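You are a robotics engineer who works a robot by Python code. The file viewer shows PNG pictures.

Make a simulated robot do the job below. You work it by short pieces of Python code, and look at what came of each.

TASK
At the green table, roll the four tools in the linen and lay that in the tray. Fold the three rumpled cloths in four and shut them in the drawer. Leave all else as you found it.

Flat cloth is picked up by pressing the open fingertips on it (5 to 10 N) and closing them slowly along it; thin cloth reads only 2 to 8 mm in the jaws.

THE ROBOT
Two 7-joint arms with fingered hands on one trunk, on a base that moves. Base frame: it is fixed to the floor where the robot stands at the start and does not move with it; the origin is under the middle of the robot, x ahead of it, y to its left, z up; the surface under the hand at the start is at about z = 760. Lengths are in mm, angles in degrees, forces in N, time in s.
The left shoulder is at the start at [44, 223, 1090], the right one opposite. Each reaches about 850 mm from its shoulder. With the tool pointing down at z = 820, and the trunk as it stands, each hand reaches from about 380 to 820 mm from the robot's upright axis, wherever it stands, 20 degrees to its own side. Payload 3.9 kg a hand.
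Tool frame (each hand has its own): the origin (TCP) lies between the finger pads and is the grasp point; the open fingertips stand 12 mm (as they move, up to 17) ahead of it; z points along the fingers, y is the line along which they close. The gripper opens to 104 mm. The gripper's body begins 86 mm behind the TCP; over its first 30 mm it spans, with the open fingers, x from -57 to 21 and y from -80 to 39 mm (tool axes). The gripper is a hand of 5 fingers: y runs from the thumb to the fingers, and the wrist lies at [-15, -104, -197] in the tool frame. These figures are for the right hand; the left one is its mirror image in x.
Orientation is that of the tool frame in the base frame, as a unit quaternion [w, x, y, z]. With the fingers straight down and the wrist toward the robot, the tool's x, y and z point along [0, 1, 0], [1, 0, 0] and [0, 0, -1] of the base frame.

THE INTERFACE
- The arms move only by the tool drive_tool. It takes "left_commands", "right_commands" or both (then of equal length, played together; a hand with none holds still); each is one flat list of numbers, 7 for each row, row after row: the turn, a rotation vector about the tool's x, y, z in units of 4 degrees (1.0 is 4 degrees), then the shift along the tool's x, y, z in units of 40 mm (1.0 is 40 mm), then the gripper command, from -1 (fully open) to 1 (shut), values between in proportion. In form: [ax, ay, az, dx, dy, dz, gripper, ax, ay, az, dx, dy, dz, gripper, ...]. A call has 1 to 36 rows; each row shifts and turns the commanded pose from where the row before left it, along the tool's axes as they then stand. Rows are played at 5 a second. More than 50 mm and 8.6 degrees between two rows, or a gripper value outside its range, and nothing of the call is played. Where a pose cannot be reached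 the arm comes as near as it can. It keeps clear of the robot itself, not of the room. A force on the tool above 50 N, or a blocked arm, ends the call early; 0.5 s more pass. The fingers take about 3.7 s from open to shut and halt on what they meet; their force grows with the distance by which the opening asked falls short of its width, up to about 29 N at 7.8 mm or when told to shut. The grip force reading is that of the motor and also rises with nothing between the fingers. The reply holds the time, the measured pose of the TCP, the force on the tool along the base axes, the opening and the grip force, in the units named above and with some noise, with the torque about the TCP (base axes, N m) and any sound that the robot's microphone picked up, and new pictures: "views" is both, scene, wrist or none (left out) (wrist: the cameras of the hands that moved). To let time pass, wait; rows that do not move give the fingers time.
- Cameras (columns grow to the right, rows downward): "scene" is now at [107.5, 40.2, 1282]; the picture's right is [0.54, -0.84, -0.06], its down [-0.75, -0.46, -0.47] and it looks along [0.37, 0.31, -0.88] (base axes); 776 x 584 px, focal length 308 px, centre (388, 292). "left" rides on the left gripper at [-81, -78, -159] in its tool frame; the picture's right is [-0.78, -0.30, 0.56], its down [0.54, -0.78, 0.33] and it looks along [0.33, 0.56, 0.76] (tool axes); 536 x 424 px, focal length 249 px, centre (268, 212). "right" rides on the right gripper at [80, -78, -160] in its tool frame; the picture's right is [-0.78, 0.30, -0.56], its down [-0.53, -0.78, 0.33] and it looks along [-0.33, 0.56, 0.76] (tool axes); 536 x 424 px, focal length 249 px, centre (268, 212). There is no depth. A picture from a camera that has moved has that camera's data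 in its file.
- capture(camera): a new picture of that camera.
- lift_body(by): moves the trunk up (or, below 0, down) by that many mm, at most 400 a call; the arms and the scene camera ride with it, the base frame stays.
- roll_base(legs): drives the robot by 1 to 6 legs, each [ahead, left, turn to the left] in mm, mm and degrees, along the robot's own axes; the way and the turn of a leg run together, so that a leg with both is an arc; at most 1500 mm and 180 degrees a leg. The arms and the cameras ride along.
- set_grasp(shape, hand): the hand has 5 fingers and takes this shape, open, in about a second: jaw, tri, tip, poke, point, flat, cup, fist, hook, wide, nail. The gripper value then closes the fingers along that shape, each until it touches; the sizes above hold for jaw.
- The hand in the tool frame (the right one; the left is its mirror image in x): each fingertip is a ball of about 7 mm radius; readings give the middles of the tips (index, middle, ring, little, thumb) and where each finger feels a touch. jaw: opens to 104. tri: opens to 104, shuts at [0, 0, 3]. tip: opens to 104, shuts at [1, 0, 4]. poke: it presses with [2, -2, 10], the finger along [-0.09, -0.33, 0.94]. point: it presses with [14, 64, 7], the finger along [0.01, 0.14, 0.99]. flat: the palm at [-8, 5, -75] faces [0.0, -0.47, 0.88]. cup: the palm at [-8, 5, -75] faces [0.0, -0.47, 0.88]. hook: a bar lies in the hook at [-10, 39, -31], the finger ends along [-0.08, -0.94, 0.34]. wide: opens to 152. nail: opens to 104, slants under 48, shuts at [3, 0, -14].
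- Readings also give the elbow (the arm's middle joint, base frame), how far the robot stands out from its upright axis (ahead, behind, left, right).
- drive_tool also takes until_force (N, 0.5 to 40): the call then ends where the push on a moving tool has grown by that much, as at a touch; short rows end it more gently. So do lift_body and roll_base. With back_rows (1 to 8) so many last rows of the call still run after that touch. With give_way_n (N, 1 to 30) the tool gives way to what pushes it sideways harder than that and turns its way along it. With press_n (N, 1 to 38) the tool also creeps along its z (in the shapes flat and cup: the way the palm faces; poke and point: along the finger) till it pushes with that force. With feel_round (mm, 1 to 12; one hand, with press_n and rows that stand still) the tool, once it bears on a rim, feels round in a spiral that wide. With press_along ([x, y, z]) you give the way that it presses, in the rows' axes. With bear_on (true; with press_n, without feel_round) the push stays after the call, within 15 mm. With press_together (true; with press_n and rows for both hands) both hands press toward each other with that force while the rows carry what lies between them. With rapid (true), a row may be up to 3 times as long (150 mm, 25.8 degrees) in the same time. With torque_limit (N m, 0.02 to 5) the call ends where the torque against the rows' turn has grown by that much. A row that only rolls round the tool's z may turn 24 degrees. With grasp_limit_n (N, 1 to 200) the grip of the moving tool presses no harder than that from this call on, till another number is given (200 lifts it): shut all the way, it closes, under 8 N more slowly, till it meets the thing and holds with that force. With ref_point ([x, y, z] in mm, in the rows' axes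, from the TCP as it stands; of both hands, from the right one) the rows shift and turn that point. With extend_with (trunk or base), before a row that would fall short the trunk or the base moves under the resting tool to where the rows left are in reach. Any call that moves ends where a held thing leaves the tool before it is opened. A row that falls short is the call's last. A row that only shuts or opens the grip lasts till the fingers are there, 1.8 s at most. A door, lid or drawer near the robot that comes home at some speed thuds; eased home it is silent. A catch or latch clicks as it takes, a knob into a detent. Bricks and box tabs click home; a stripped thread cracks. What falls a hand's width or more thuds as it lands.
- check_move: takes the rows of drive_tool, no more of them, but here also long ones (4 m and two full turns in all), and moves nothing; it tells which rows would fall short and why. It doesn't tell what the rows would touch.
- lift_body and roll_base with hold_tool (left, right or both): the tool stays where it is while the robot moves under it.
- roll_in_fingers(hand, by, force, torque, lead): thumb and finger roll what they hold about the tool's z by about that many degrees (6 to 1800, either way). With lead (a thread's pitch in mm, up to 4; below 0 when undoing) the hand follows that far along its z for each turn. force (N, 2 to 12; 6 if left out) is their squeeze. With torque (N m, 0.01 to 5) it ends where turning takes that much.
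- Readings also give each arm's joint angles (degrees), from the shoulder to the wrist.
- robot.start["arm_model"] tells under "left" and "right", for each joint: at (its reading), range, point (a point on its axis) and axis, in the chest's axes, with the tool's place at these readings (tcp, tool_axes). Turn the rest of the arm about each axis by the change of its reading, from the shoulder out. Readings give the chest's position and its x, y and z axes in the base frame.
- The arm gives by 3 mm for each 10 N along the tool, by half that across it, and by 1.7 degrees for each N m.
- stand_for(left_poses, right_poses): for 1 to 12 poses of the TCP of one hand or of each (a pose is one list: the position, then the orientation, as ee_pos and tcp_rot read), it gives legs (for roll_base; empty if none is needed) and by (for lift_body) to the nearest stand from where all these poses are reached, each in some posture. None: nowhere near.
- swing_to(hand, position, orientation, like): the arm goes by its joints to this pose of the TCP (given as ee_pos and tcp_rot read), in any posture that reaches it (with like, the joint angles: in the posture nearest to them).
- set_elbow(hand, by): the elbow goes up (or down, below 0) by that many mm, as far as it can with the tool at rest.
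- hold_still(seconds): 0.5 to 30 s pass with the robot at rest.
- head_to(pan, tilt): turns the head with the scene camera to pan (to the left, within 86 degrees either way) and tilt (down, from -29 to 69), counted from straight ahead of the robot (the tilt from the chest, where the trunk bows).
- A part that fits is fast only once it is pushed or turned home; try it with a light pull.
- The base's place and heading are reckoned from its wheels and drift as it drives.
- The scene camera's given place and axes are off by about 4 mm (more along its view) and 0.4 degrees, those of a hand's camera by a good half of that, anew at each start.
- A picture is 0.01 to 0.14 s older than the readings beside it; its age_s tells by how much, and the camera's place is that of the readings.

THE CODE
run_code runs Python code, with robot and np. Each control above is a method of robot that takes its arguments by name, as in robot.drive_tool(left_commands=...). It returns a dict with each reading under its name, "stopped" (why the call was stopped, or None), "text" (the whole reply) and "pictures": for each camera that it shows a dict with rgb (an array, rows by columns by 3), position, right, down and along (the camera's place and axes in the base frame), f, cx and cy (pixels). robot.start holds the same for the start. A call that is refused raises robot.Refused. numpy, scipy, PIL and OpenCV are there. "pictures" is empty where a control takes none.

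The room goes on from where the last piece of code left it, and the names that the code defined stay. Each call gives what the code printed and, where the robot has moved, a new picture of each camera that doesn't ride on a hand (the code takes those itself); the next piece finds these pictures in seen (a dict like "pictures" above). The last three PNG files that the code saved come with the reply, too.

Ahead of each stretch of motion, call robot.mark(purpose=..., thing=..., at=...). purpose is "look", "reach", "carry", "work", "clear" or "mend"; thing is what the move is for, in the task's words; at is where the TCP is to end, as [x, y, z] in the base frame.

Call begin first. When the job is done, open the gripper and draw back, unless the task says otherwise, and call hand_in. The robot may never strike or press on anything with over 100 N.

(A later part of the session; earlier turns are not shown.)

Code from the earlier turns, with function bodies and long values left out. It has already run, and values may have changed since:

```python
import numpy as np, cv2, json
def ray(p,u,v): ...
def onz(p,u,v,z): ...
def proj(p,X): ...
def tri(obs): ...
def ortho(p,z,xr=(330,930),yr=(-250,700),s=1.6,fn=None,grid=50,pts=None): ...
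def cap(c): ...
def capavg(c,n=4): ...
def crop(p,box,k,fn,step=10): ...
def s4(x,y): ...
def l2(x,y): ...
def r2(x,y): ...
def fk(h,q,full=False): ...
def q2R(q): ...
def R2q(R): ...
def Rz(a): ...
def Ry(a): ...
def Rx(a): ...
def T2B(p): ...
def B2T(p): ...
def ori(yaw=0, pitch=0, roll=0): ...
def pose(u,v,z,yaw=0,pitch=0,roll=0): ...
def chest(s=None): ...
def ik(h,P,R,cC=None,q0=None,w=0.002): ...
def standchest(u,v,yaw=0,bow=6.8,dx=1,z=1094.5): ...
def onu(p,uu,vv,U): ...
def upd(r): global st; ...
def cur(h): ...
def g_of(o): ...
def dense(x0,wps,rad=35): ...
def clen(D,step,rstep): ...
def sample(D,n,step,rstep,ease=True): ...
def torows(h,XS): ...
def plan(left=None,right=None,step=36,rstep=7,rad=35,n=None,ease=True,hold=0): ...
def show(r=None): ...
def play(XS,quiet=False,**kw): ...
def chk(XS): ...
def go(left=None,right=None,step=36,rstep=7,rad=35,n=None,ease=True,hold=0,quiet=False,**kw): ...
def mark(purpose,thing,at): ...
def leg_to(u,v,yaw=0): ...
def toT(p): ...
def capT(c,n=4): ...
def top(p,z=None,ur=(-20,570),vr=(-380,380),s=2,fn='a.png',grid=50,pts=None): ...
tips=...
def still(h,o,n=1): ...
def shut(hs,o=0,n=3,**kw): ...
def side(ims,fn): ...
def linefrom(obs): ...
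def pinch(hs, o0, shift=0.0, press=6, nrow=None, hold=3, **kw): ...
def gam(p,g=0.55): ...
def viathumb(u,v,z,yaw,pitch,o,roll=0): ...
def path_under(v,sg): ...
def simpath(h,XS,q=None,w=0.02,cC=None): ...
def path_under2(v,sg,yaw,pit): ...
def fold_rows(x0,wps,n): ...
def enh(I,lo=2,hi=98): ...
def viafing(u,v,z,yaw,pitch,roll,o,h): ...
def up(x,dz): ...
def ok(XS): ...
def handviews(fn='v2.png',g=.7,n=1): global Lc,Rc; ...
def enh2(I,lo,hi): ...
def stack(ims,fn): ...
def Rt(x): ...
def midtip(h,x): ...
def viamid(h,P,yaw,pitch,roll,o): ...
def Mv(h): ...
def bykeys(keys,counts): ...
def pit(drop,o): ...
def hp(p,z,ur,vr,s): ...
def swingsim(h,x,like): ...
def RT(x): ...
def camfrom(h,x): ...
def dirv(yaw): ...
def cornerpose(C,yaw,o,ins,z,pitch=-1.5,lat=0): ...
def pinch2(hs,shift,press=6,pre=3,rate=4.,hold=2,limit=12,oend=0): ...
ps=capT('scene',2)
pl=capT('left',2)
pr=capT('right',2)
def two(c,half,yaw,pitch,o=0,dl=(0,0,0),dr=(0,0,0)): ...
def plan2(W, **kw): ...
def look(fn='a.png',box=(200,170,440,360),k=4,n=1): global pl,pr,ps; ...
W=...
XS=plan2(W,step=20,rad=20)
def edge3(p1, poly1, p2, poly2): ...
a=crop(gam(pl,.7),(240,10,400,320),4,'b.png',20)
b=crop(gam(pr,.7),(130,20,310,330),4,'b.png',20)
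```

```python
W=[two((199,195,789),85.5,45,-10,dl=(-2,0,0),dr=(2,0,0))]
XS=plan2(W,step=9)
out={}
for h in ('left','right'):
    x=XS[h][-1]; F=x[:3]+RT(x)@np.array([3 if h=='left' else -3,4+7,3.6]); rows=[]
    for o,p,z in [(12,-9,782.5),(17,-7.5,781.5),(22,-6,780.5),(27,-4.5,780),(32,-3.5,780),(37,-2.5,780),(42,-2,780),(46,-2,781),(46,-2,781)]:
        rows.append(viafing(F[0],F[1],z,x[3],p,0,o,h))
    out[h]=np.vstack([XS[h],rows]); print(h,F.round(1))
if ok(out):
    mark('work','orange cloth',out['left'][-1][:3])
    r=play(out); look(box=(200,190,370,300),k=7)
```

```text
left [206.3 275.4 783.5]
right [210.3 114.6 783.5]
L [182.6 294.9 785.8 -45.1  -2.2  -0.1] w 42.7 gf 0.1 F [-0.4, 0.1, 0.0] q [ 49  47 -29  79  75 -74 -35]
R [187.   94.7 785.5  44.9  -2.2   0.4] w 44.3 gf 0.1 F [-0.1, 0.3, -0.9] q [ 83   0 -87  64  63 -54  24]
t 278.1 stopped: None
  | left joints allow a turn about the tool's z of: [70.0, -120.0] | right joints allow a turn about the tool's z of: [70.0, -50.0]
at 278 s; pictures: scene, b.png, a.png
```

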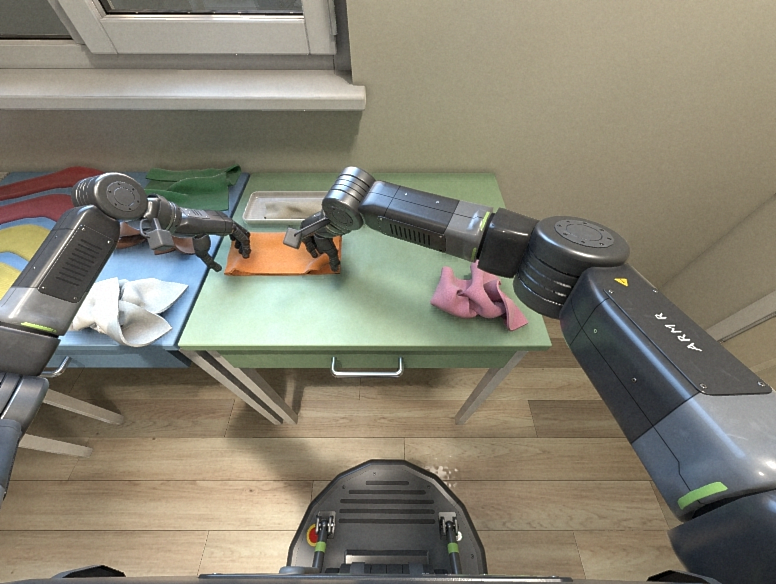

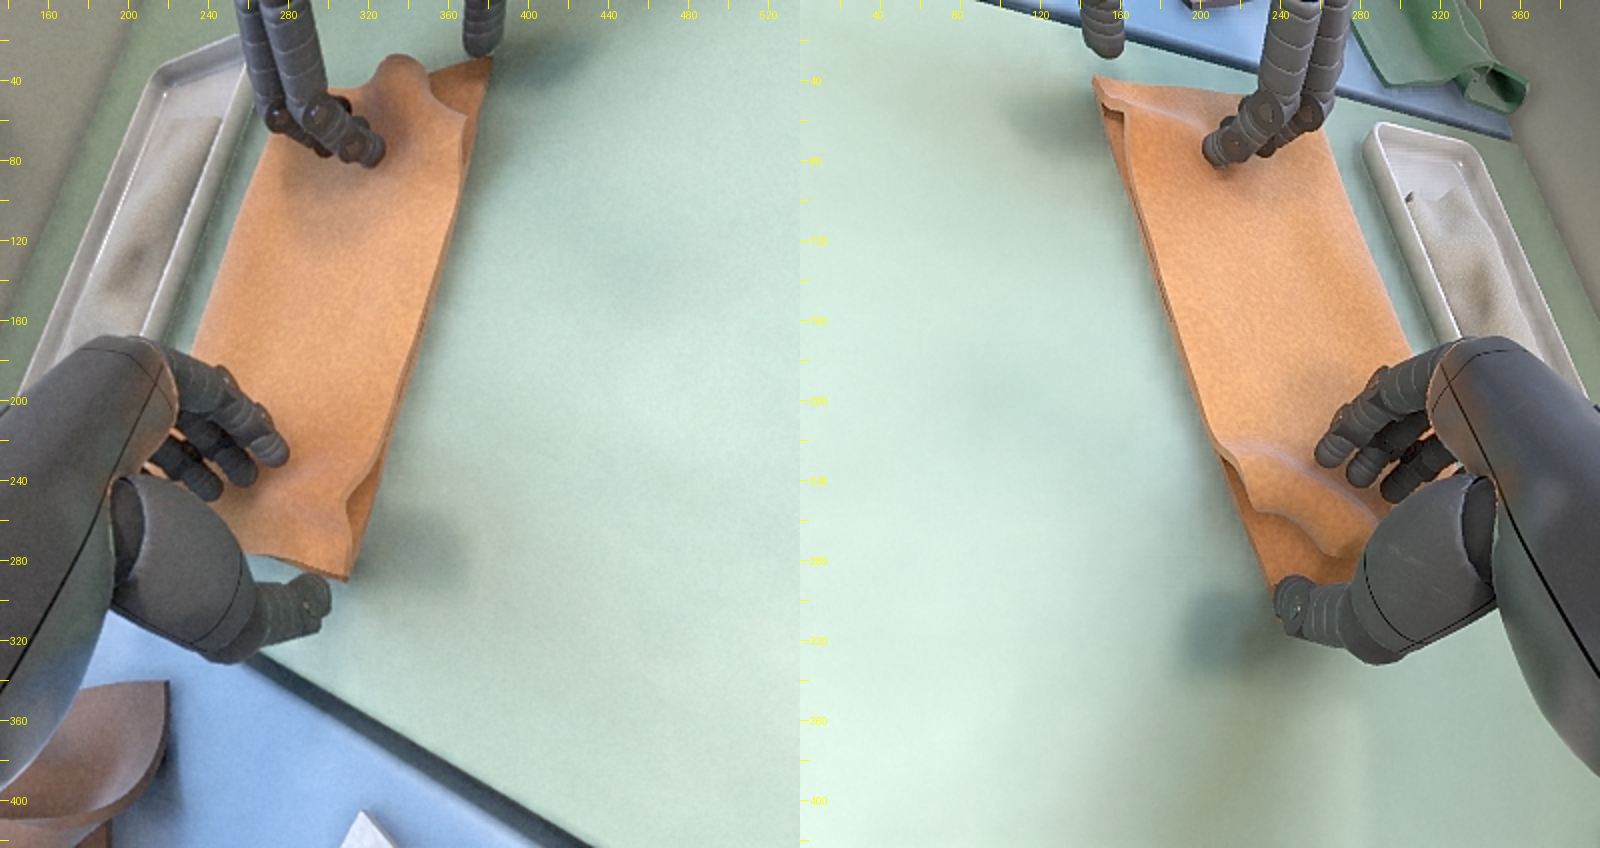

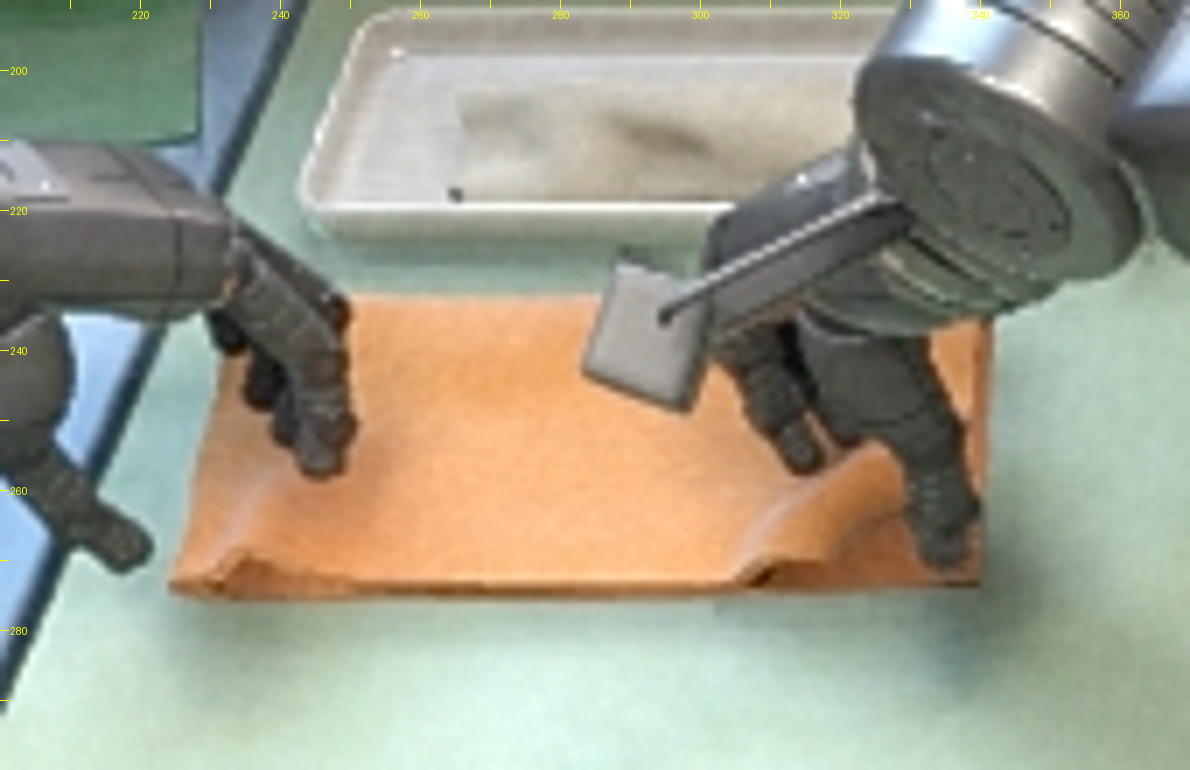

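```python
T=tips('right'); F=(T[0]+T[1])/2; print(F.round(1))
rows=[]
for o,p in [(42,1),(36,2),(30,3),(24,3),(18,2),(12,0),(6,0),(0,0),(0,0),(0,0)]:
    x=viafing(F[0],F[1],779.5,45,p,0,max(o,8),'right'); x[6]=o; rows.append(x)
x=np.array(rows[-1])
for dz,do,p in [(4,0,-2),(12,1,-7),(22,3,-12),(30,5,-16),(34,6,-18)]:
    rows.append([x[0]-do*.707,x[1]-do*.707,x[2]+dz,45,p,0,0])
XS={'right':np.array(rows)}
if ok(XS):
    mark('mend','orange cloth',rows[-1][:3])
    r=play(XS,grasp_limit_n=8); look(box=(270,190,370,290),k=10)
```

```text
[210.2 114.6 780.6]
L [182.6 294.8 785.6 -45.1  -2.2  -0.1] w 42.9 gf 0.0 F [-0.6, 0.1, -0.2] q [ 49  47 -29  79  74 -74 -35]
R [195.7 104.2 817.1  44.8 -17.7  -0.2] w 8.1 gf 8.2 F [-0.3, 0.1, -1.1] q [ 89 -17 -82  33  76 -69   5]
t 282.6 stopped: None
  | right joints allow a turn about the tool's z of: [30.0, -10.0]
at 283 s; pictures: scene, b.png, a.png
```

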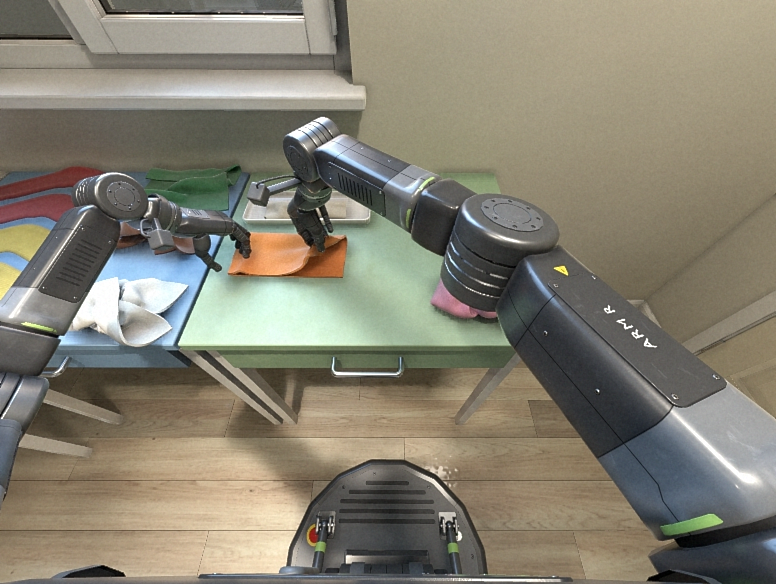

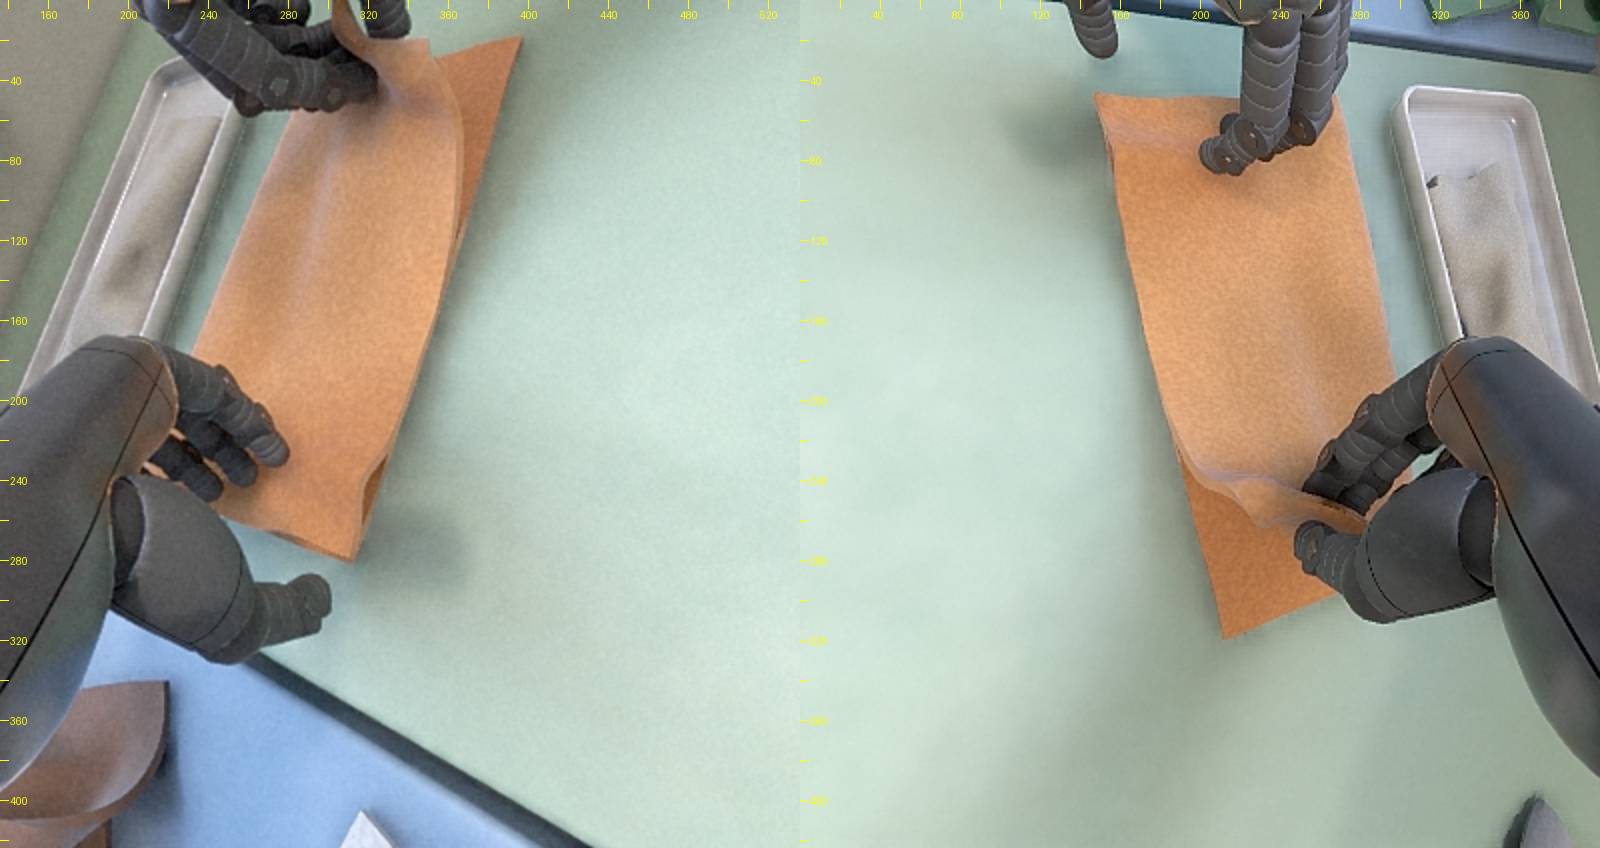

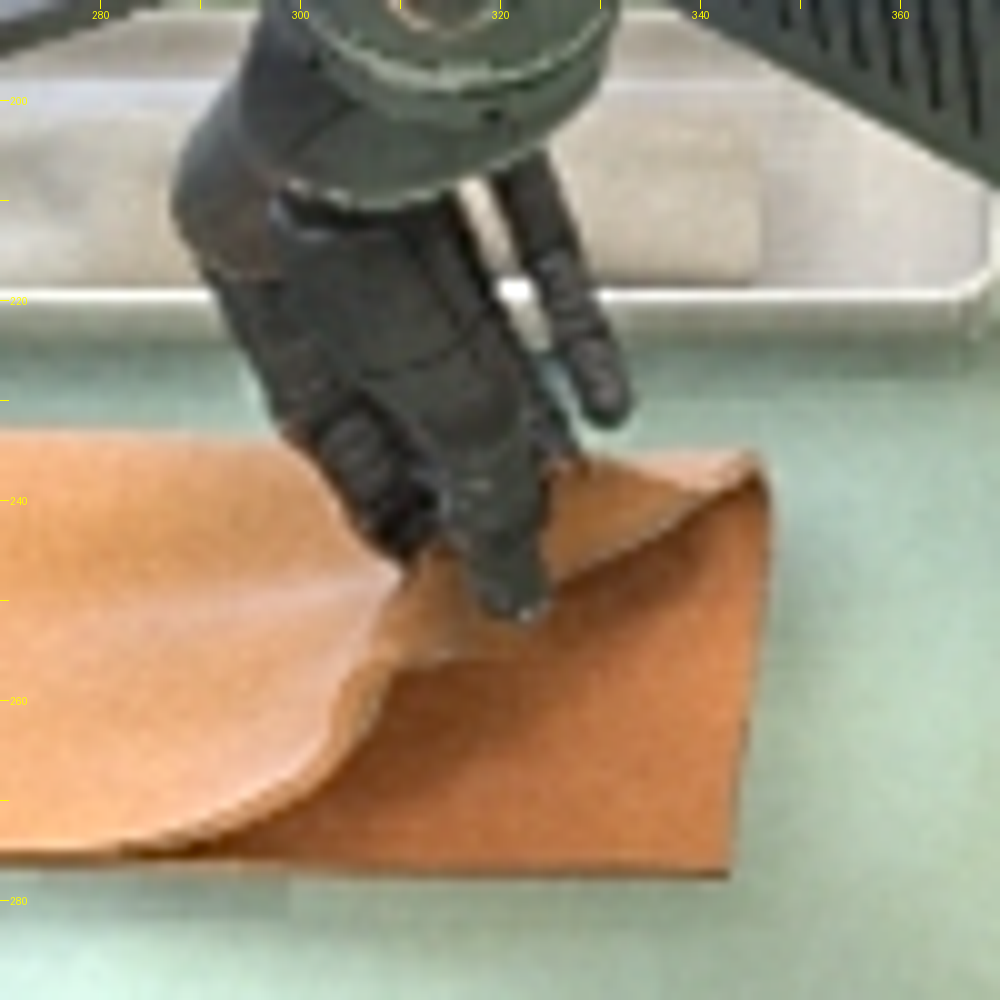

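```python
ps=capT('scene',8); pr=capT('right',6)
for z in (770,780,790,800): print(z,onz(ps,320.5,255.3,z).round(0),onz(ps,309.5,256.5,z).round(0))
print(tips('right').round(1))
a=crop(gam(ps,.7),(295,225,350,275),16,'a.png',5); b=crop(gam(pr,.7),(195,215,295,315),8,'b.png'); side([a,b],'a.png')
```

```text
770 [213. 111. 770.] [210. 135. 770.]
780 [204. 108. 780.] [201. 132. 780.]
790 [195. 105. 790.] [192. 128. 790.]
800 [186. 102. 800.] [183. 125. 800.]
[[198.5 113.5 811.2]
 [210.2 102.3 811.6]
 [220.3  88.7 815.6]
 [234.4  81.7 825.7]
 [189.7  97.9 818.3]]
at 283 s; pictures: b.png, a.png
```

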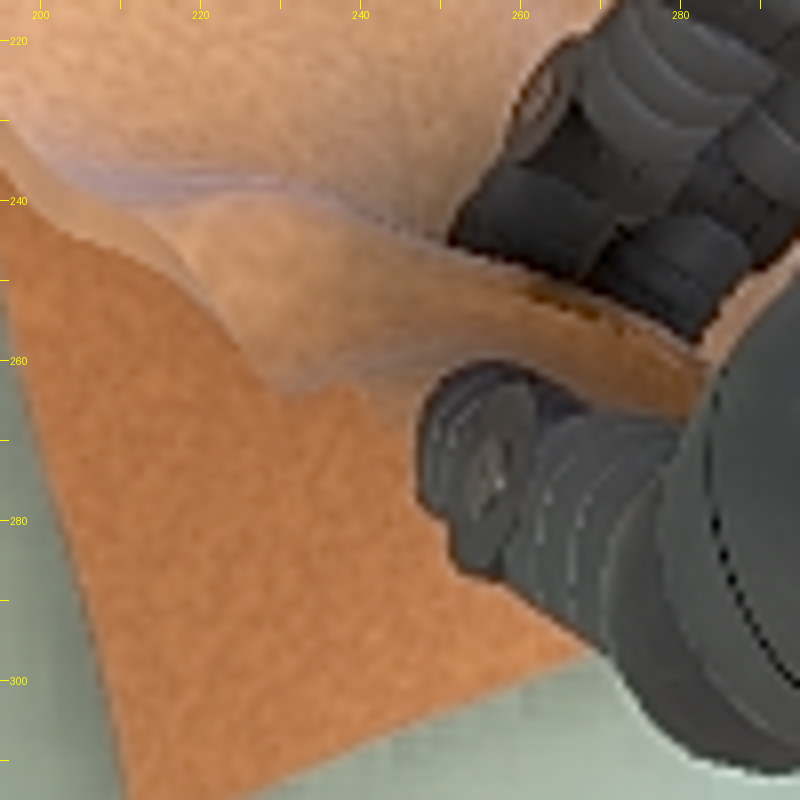

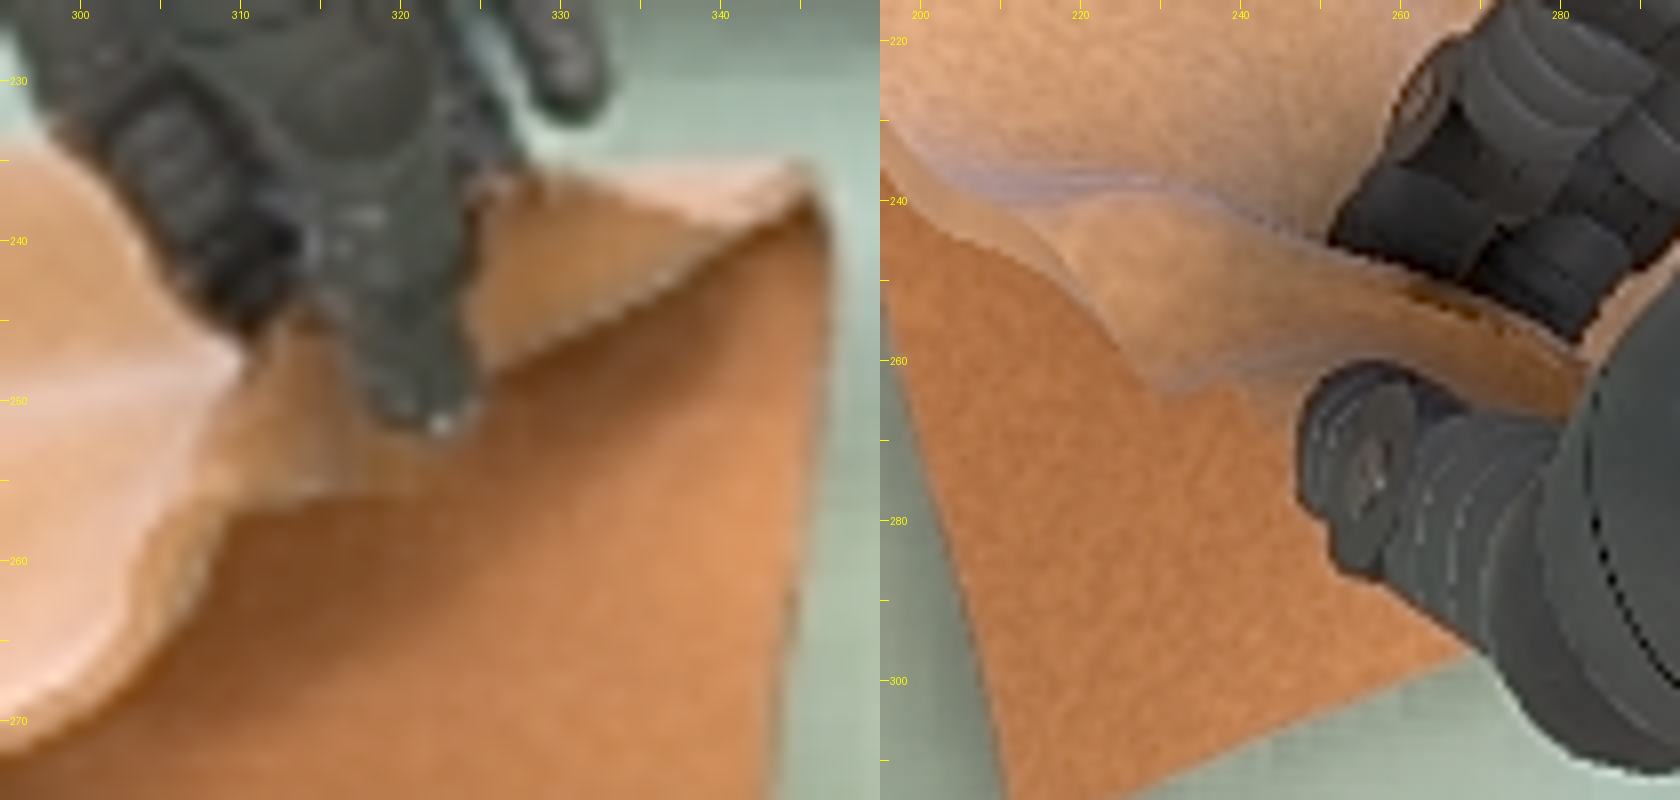

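```python
XS=plan(right=[[184,100,798,45,-18,0,0],[190,106,791,45,-15,0,0],[199,115,782,45,-3,0,0]],step=6,rstep=4,rad=5,ease=False)
x=XS['right'][-1]; F=x[:3]+RT(x)@np.array([-3,4+7,3.6]); print(F.round(1))
rows=[]
for o,p,z in [(9,-1,777),(13,-1,777),(18,-1,777),(23,-1,777),(28,-1,777),(33,-1,777),(38,-1,777),(43,-1,777),(48,-1,777),(52,-1,777.5),(52,-1,777.5)]:
    rows.append(viafing(F[0],F[1],z,45,p,0,o,'right'))
XS['right']=np.vstack([XS['right'],rows]); print(len(XS['right']))
if ok(XS):
    mark('mend','orange cloth',rows[-1][:3])
    r=play(XS); print(tips('right').round(1)); look(box=(270,190,370,290),k=10)
```

```text
[208.8 120.5 777.8]
20
L [182.6 294.9 785.6 -45.1  -2.2  -0.1] w 42.9 gf 0.0 F [-0.3, 0.1, -0.2] q [ 49  47 -29  79  75 -74 -35]
R [182.5  99.  781.8  45.   -1.5  -0.2] w 50.2 gf 0.0 F [-0.2, 0.2, -0.6] q [ 83   0 -89  66  62 -53  26]
t 287.1 stopped: None
  | right joints allow a turn about the tool's z of: [70.0, -50.0]
[[201.6 125.9 776.4]
 [213.5 114.5 776.7]
 [224.5 103.5 781.1]
 [236.8  94.1 793.5]
 [158.7  75.1 780.1]]
at 287 s; pictures: scene, b.png, a.png
```

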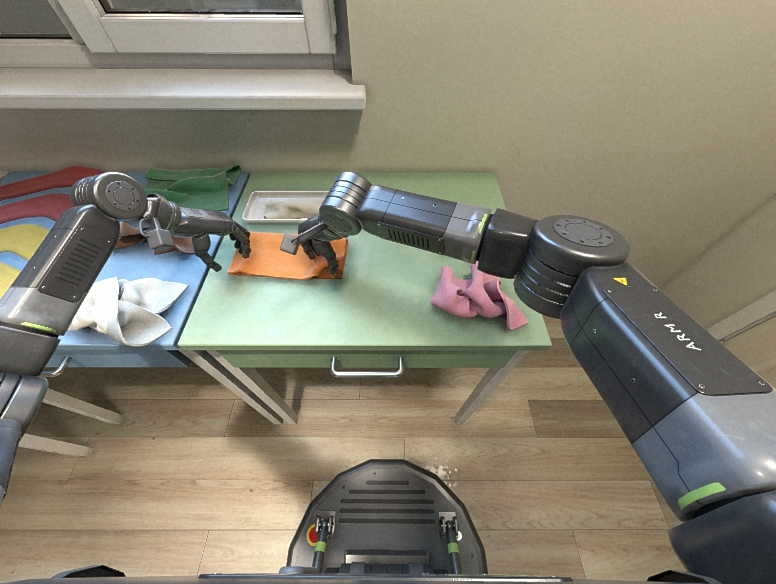

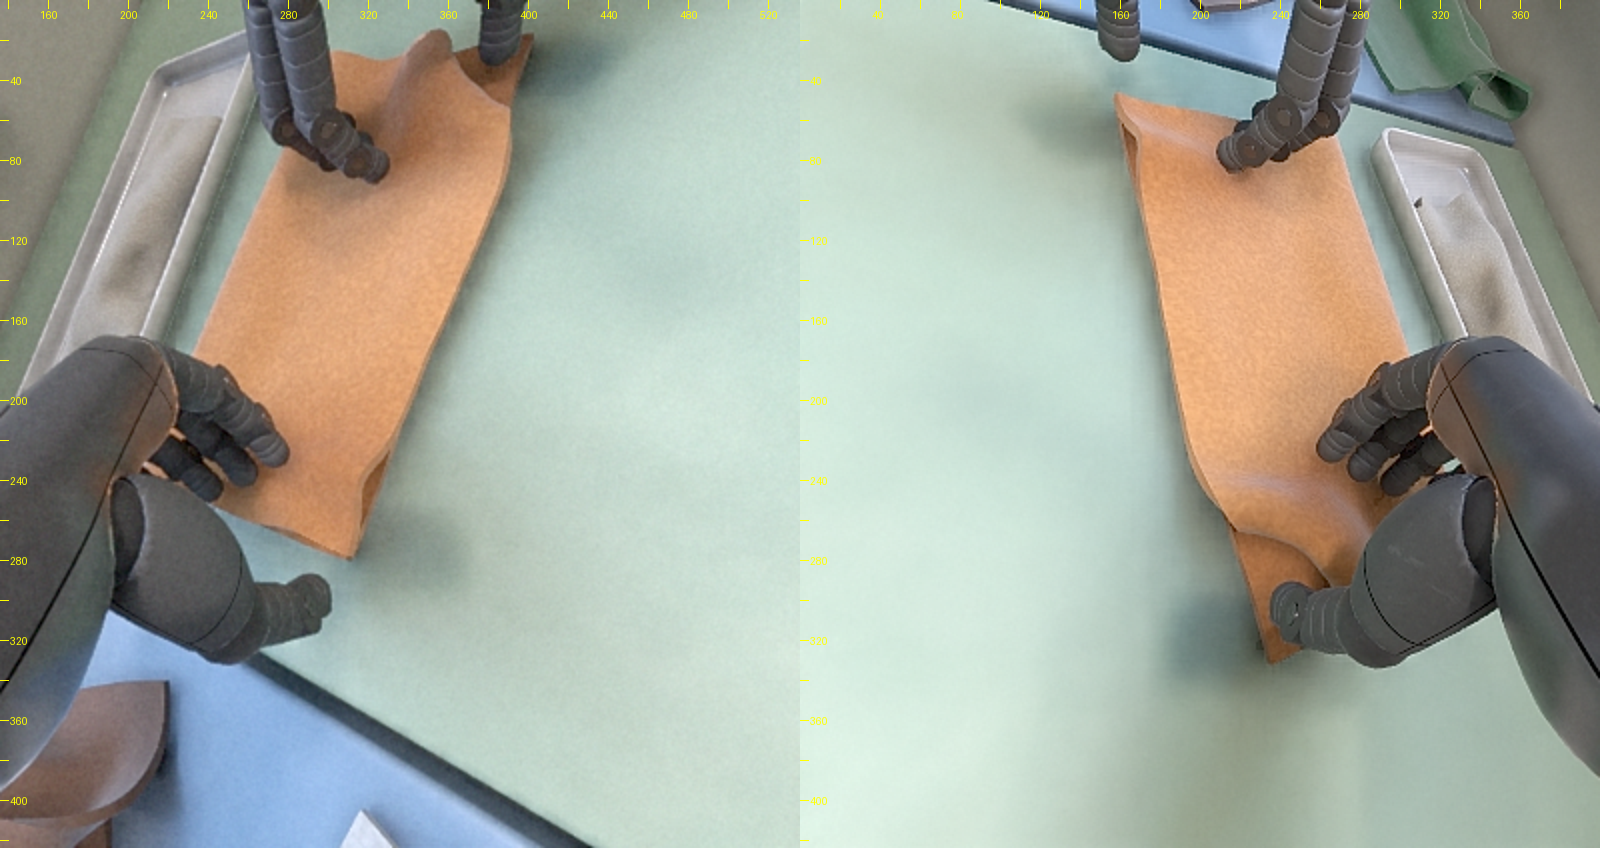

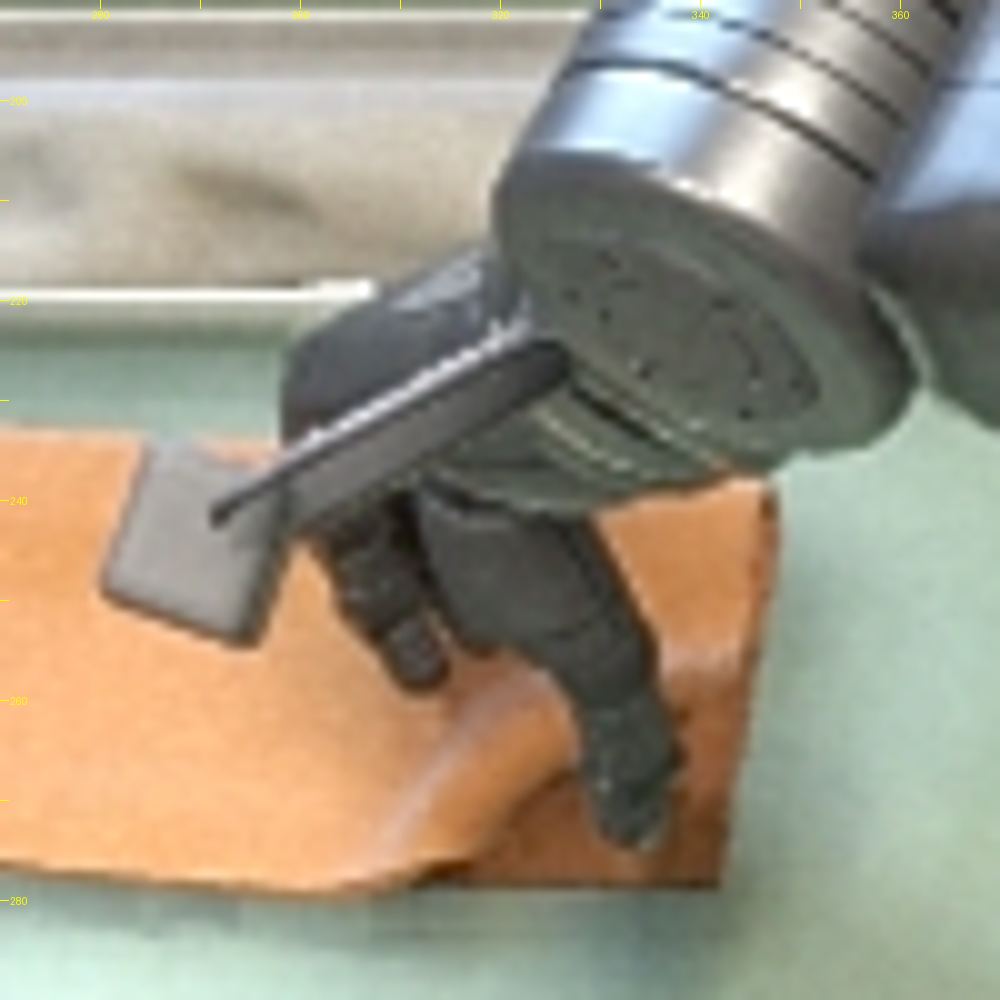

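```python
wl=[[184,294,812,-48,0,0,55],[215,200,835,-90,0,0,76]]
wr=[[180,95,815,45,0,0,50],[90,-90,880,25,15,0,40]]
XS=plan(left=wl,right=wr,step=30,rstep=7.5,rad=25)
print(len(XS['left']),simpath('left',XS['left'])[-1],simpath('right',XS['right'])[-1],np.linalg.norm(XS['left'][:,:3]-XS['right'][:,:3],axis=1).round())
if ok(XS):
    mark('reach','orange cloth',wl[-1][:3])
    r=play(XS); ps=capT('scene',6); pl=capT('left',3); pr=capT('right',3)
    top(gam(ps,.8),768,(120,330),(20,340),5,'a.png',grid=20); top(gam(pl,.8),768,(120,330),(20,340),5,'b.png',grid=20); top(gam(pr,.8),768,(120,330),(20,340),5,'c.png',grid=20)
```

```text
11 (array([ 71,  28, -37,  51,  84, -96, -77]), np.float64(0.0)) (array([ 81,  41, -82, 127,  32, -70,  66]), np.float64(0.0)) [197. 203. 215. 228. 242. 256. 271. 286. 302. 313. 319.]
L [215.  199.4 835.6 -89.8  -0.2  -0.3] w 77.2 gf 0.0 F [-0.3, 0.1, -0.3] q [ 71  28 -37  52  84 -96 -76]
R [ 90.9 -90.3 879.   24.9  15.4   0.4] w 40.5 gf 0.1 F [0.0, 0.1, -0.8] q [ 82  42 -84 127  32 -69  68]
t 290.5 stopped: None
  | left joints allow a turn about the tool's z of: [30.0, -150.0] | right joints allow a turn about the tool's z of: [100.0, -230.0]
at 290 s; pictures: scene, a.png, b.png, c.png
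```

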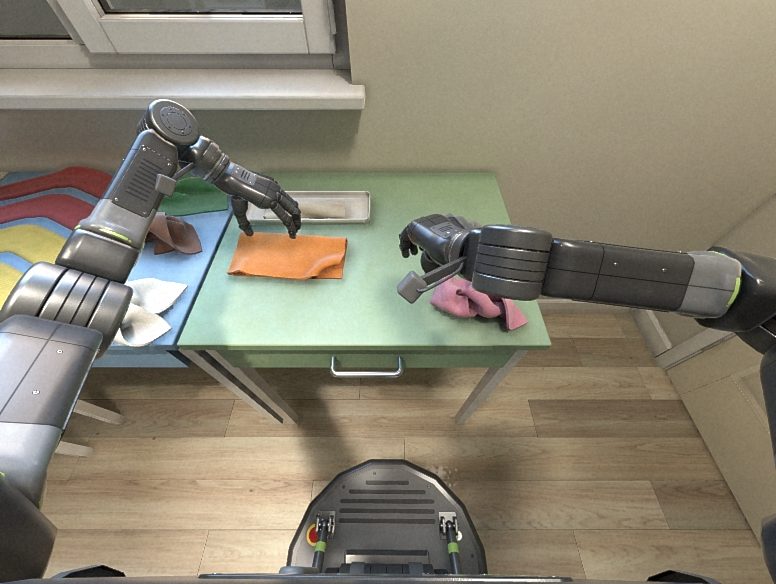

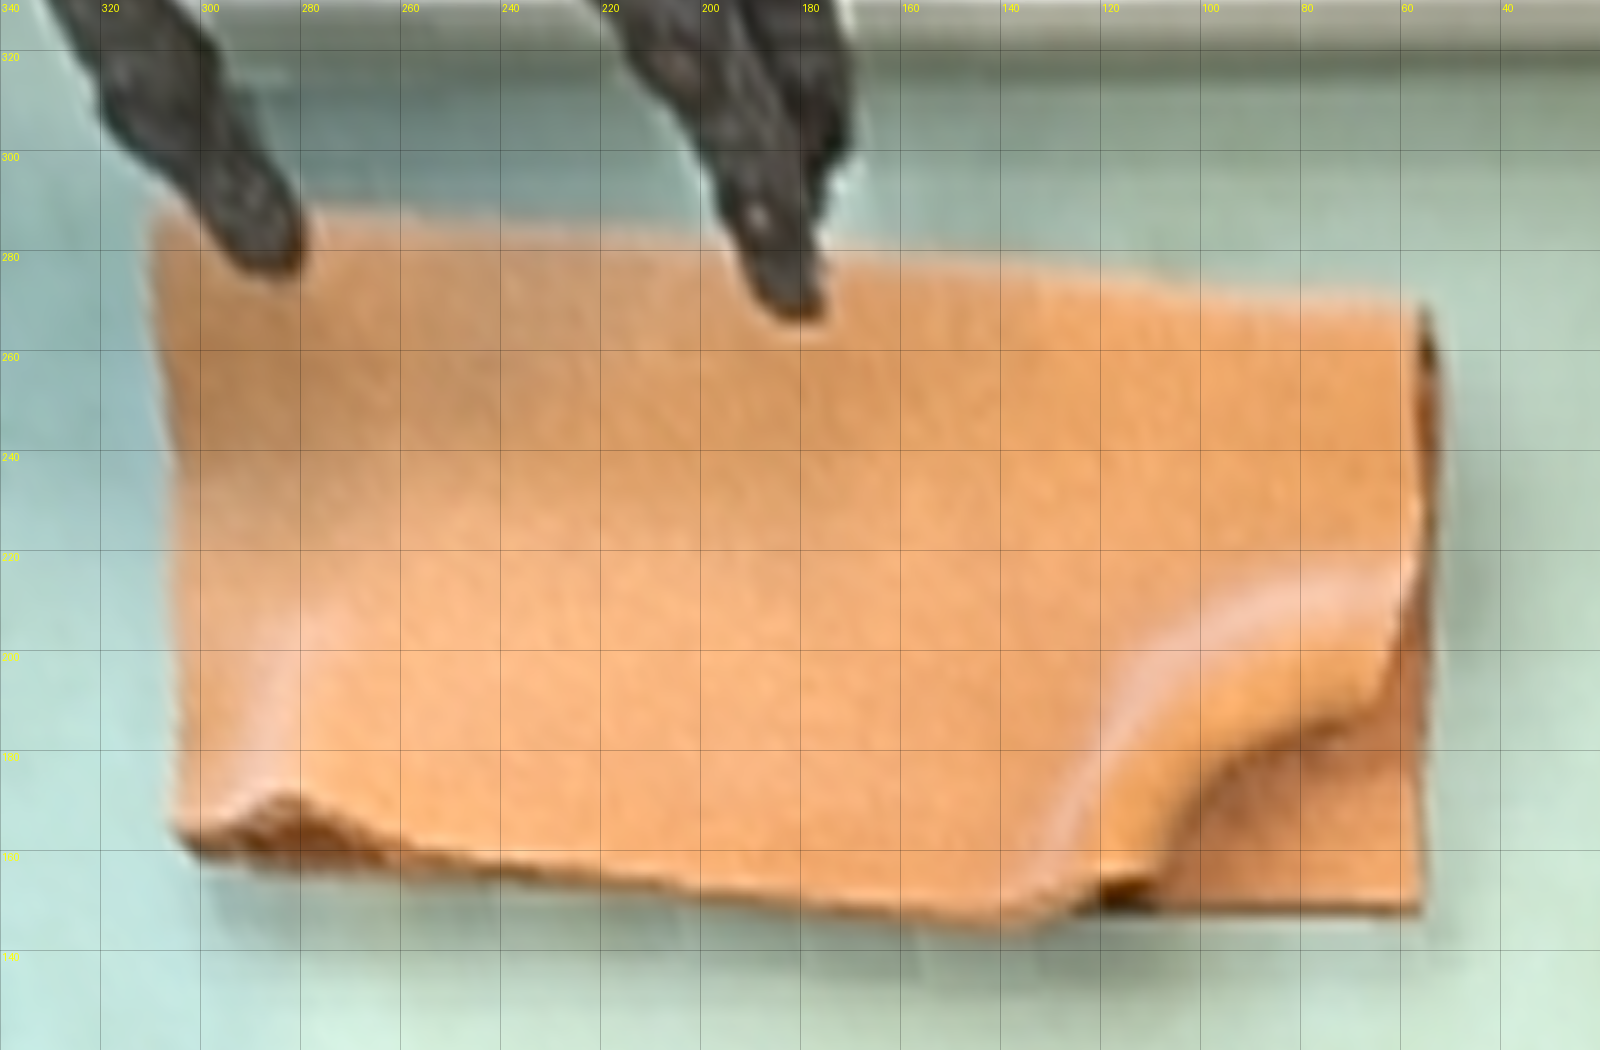

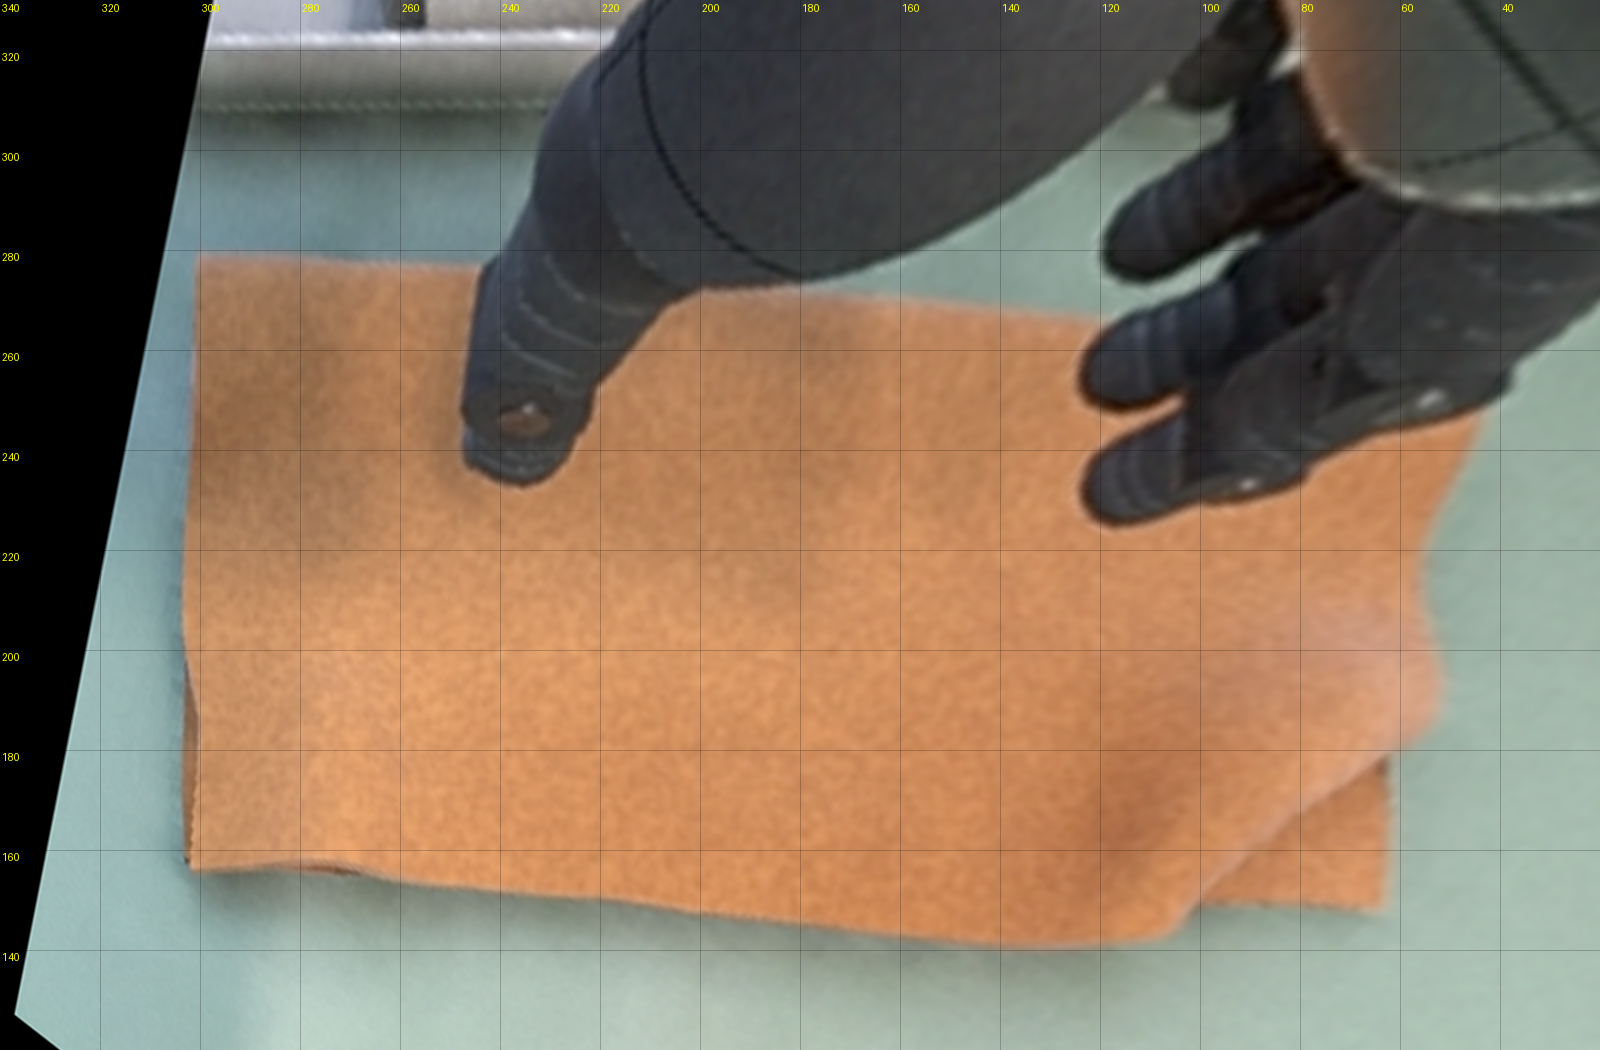

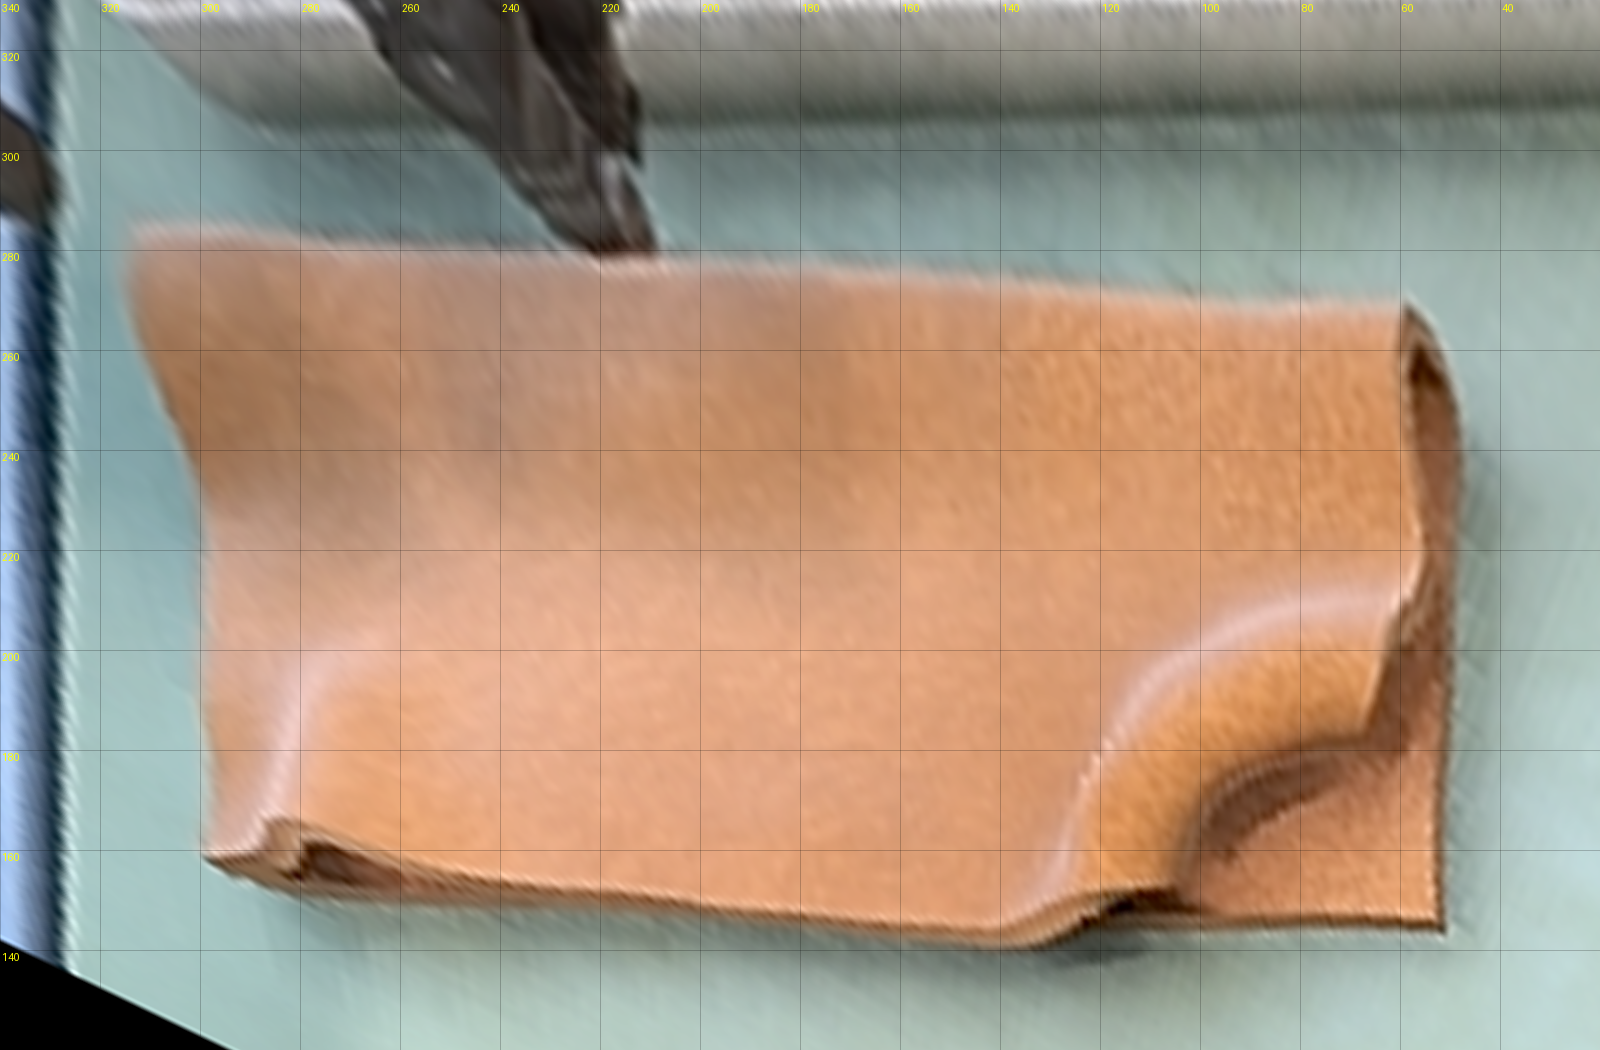

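```python
wl=[[218,180.5,805,-92,-1,0,66],[218,180,784,-92,-1,0,66]]
XS=plan(left=wl,step=20,rad=10)
if ok(XS):
    mark('reach','orange cloth',wl[-1][:3])
    r=play(XS); print(tips('left').round(1))
    r=pinch2('left',0,press=7,pre=3,rate=5,limit=14)
    look(box=(200,190,370,300),k=7)
```

```text
L [218.5 179.5 783.7 -92.1  -0.7   0.2] w 67.8 gf 0.0 F [-0.5, 0.0, -0.2] q [ 68  25 -38  47  81 -92 -82]
R [ 91.  -90.4 879.   24.9  15.4   0.4] w 40.5 gf 0.0 F [0.0, 0.0, -0.6] q [ 82  42 -84 127  32 -69  68]
t 291.8 stopped: None
  | left joints allow a turn about the tool's z of: [20.0, -220.0]
[[210.2 139.5 778.8]
 [227.8 139.3 779.3]
 [244.  137.7 783.5]
 [258.9 137.8 795.9]
 [220.3 220.7 781.5]]
L [219.2 178.2 776.4 -92.1  -0.4   0.6] w 16.5 gf 13.7 F [-0.2, -0.7, 7.6] q [ 68  24 -38  46  81 -91 -83]
R [ 90.6 -90.8 879.1  24.9  15.4   0.4] w 40.5 gf 0.1 F [0.1, 0.0, -0.8] q [ 82  41 -84 127  32 -69  68]
t 297.9 stopped: None
  | left joints allow a turn about the tool's z of: [20.0, -220.0]
left None [[212.8, 163.4, 773.2], [229.6, 162.5, 772.8], [245.8, 164.7, 776.8], [262.0, 162.9, 788.7], [217.9, 185.2, 775.5]]
at 298 s; pictures: scene, b.png, a.png
```

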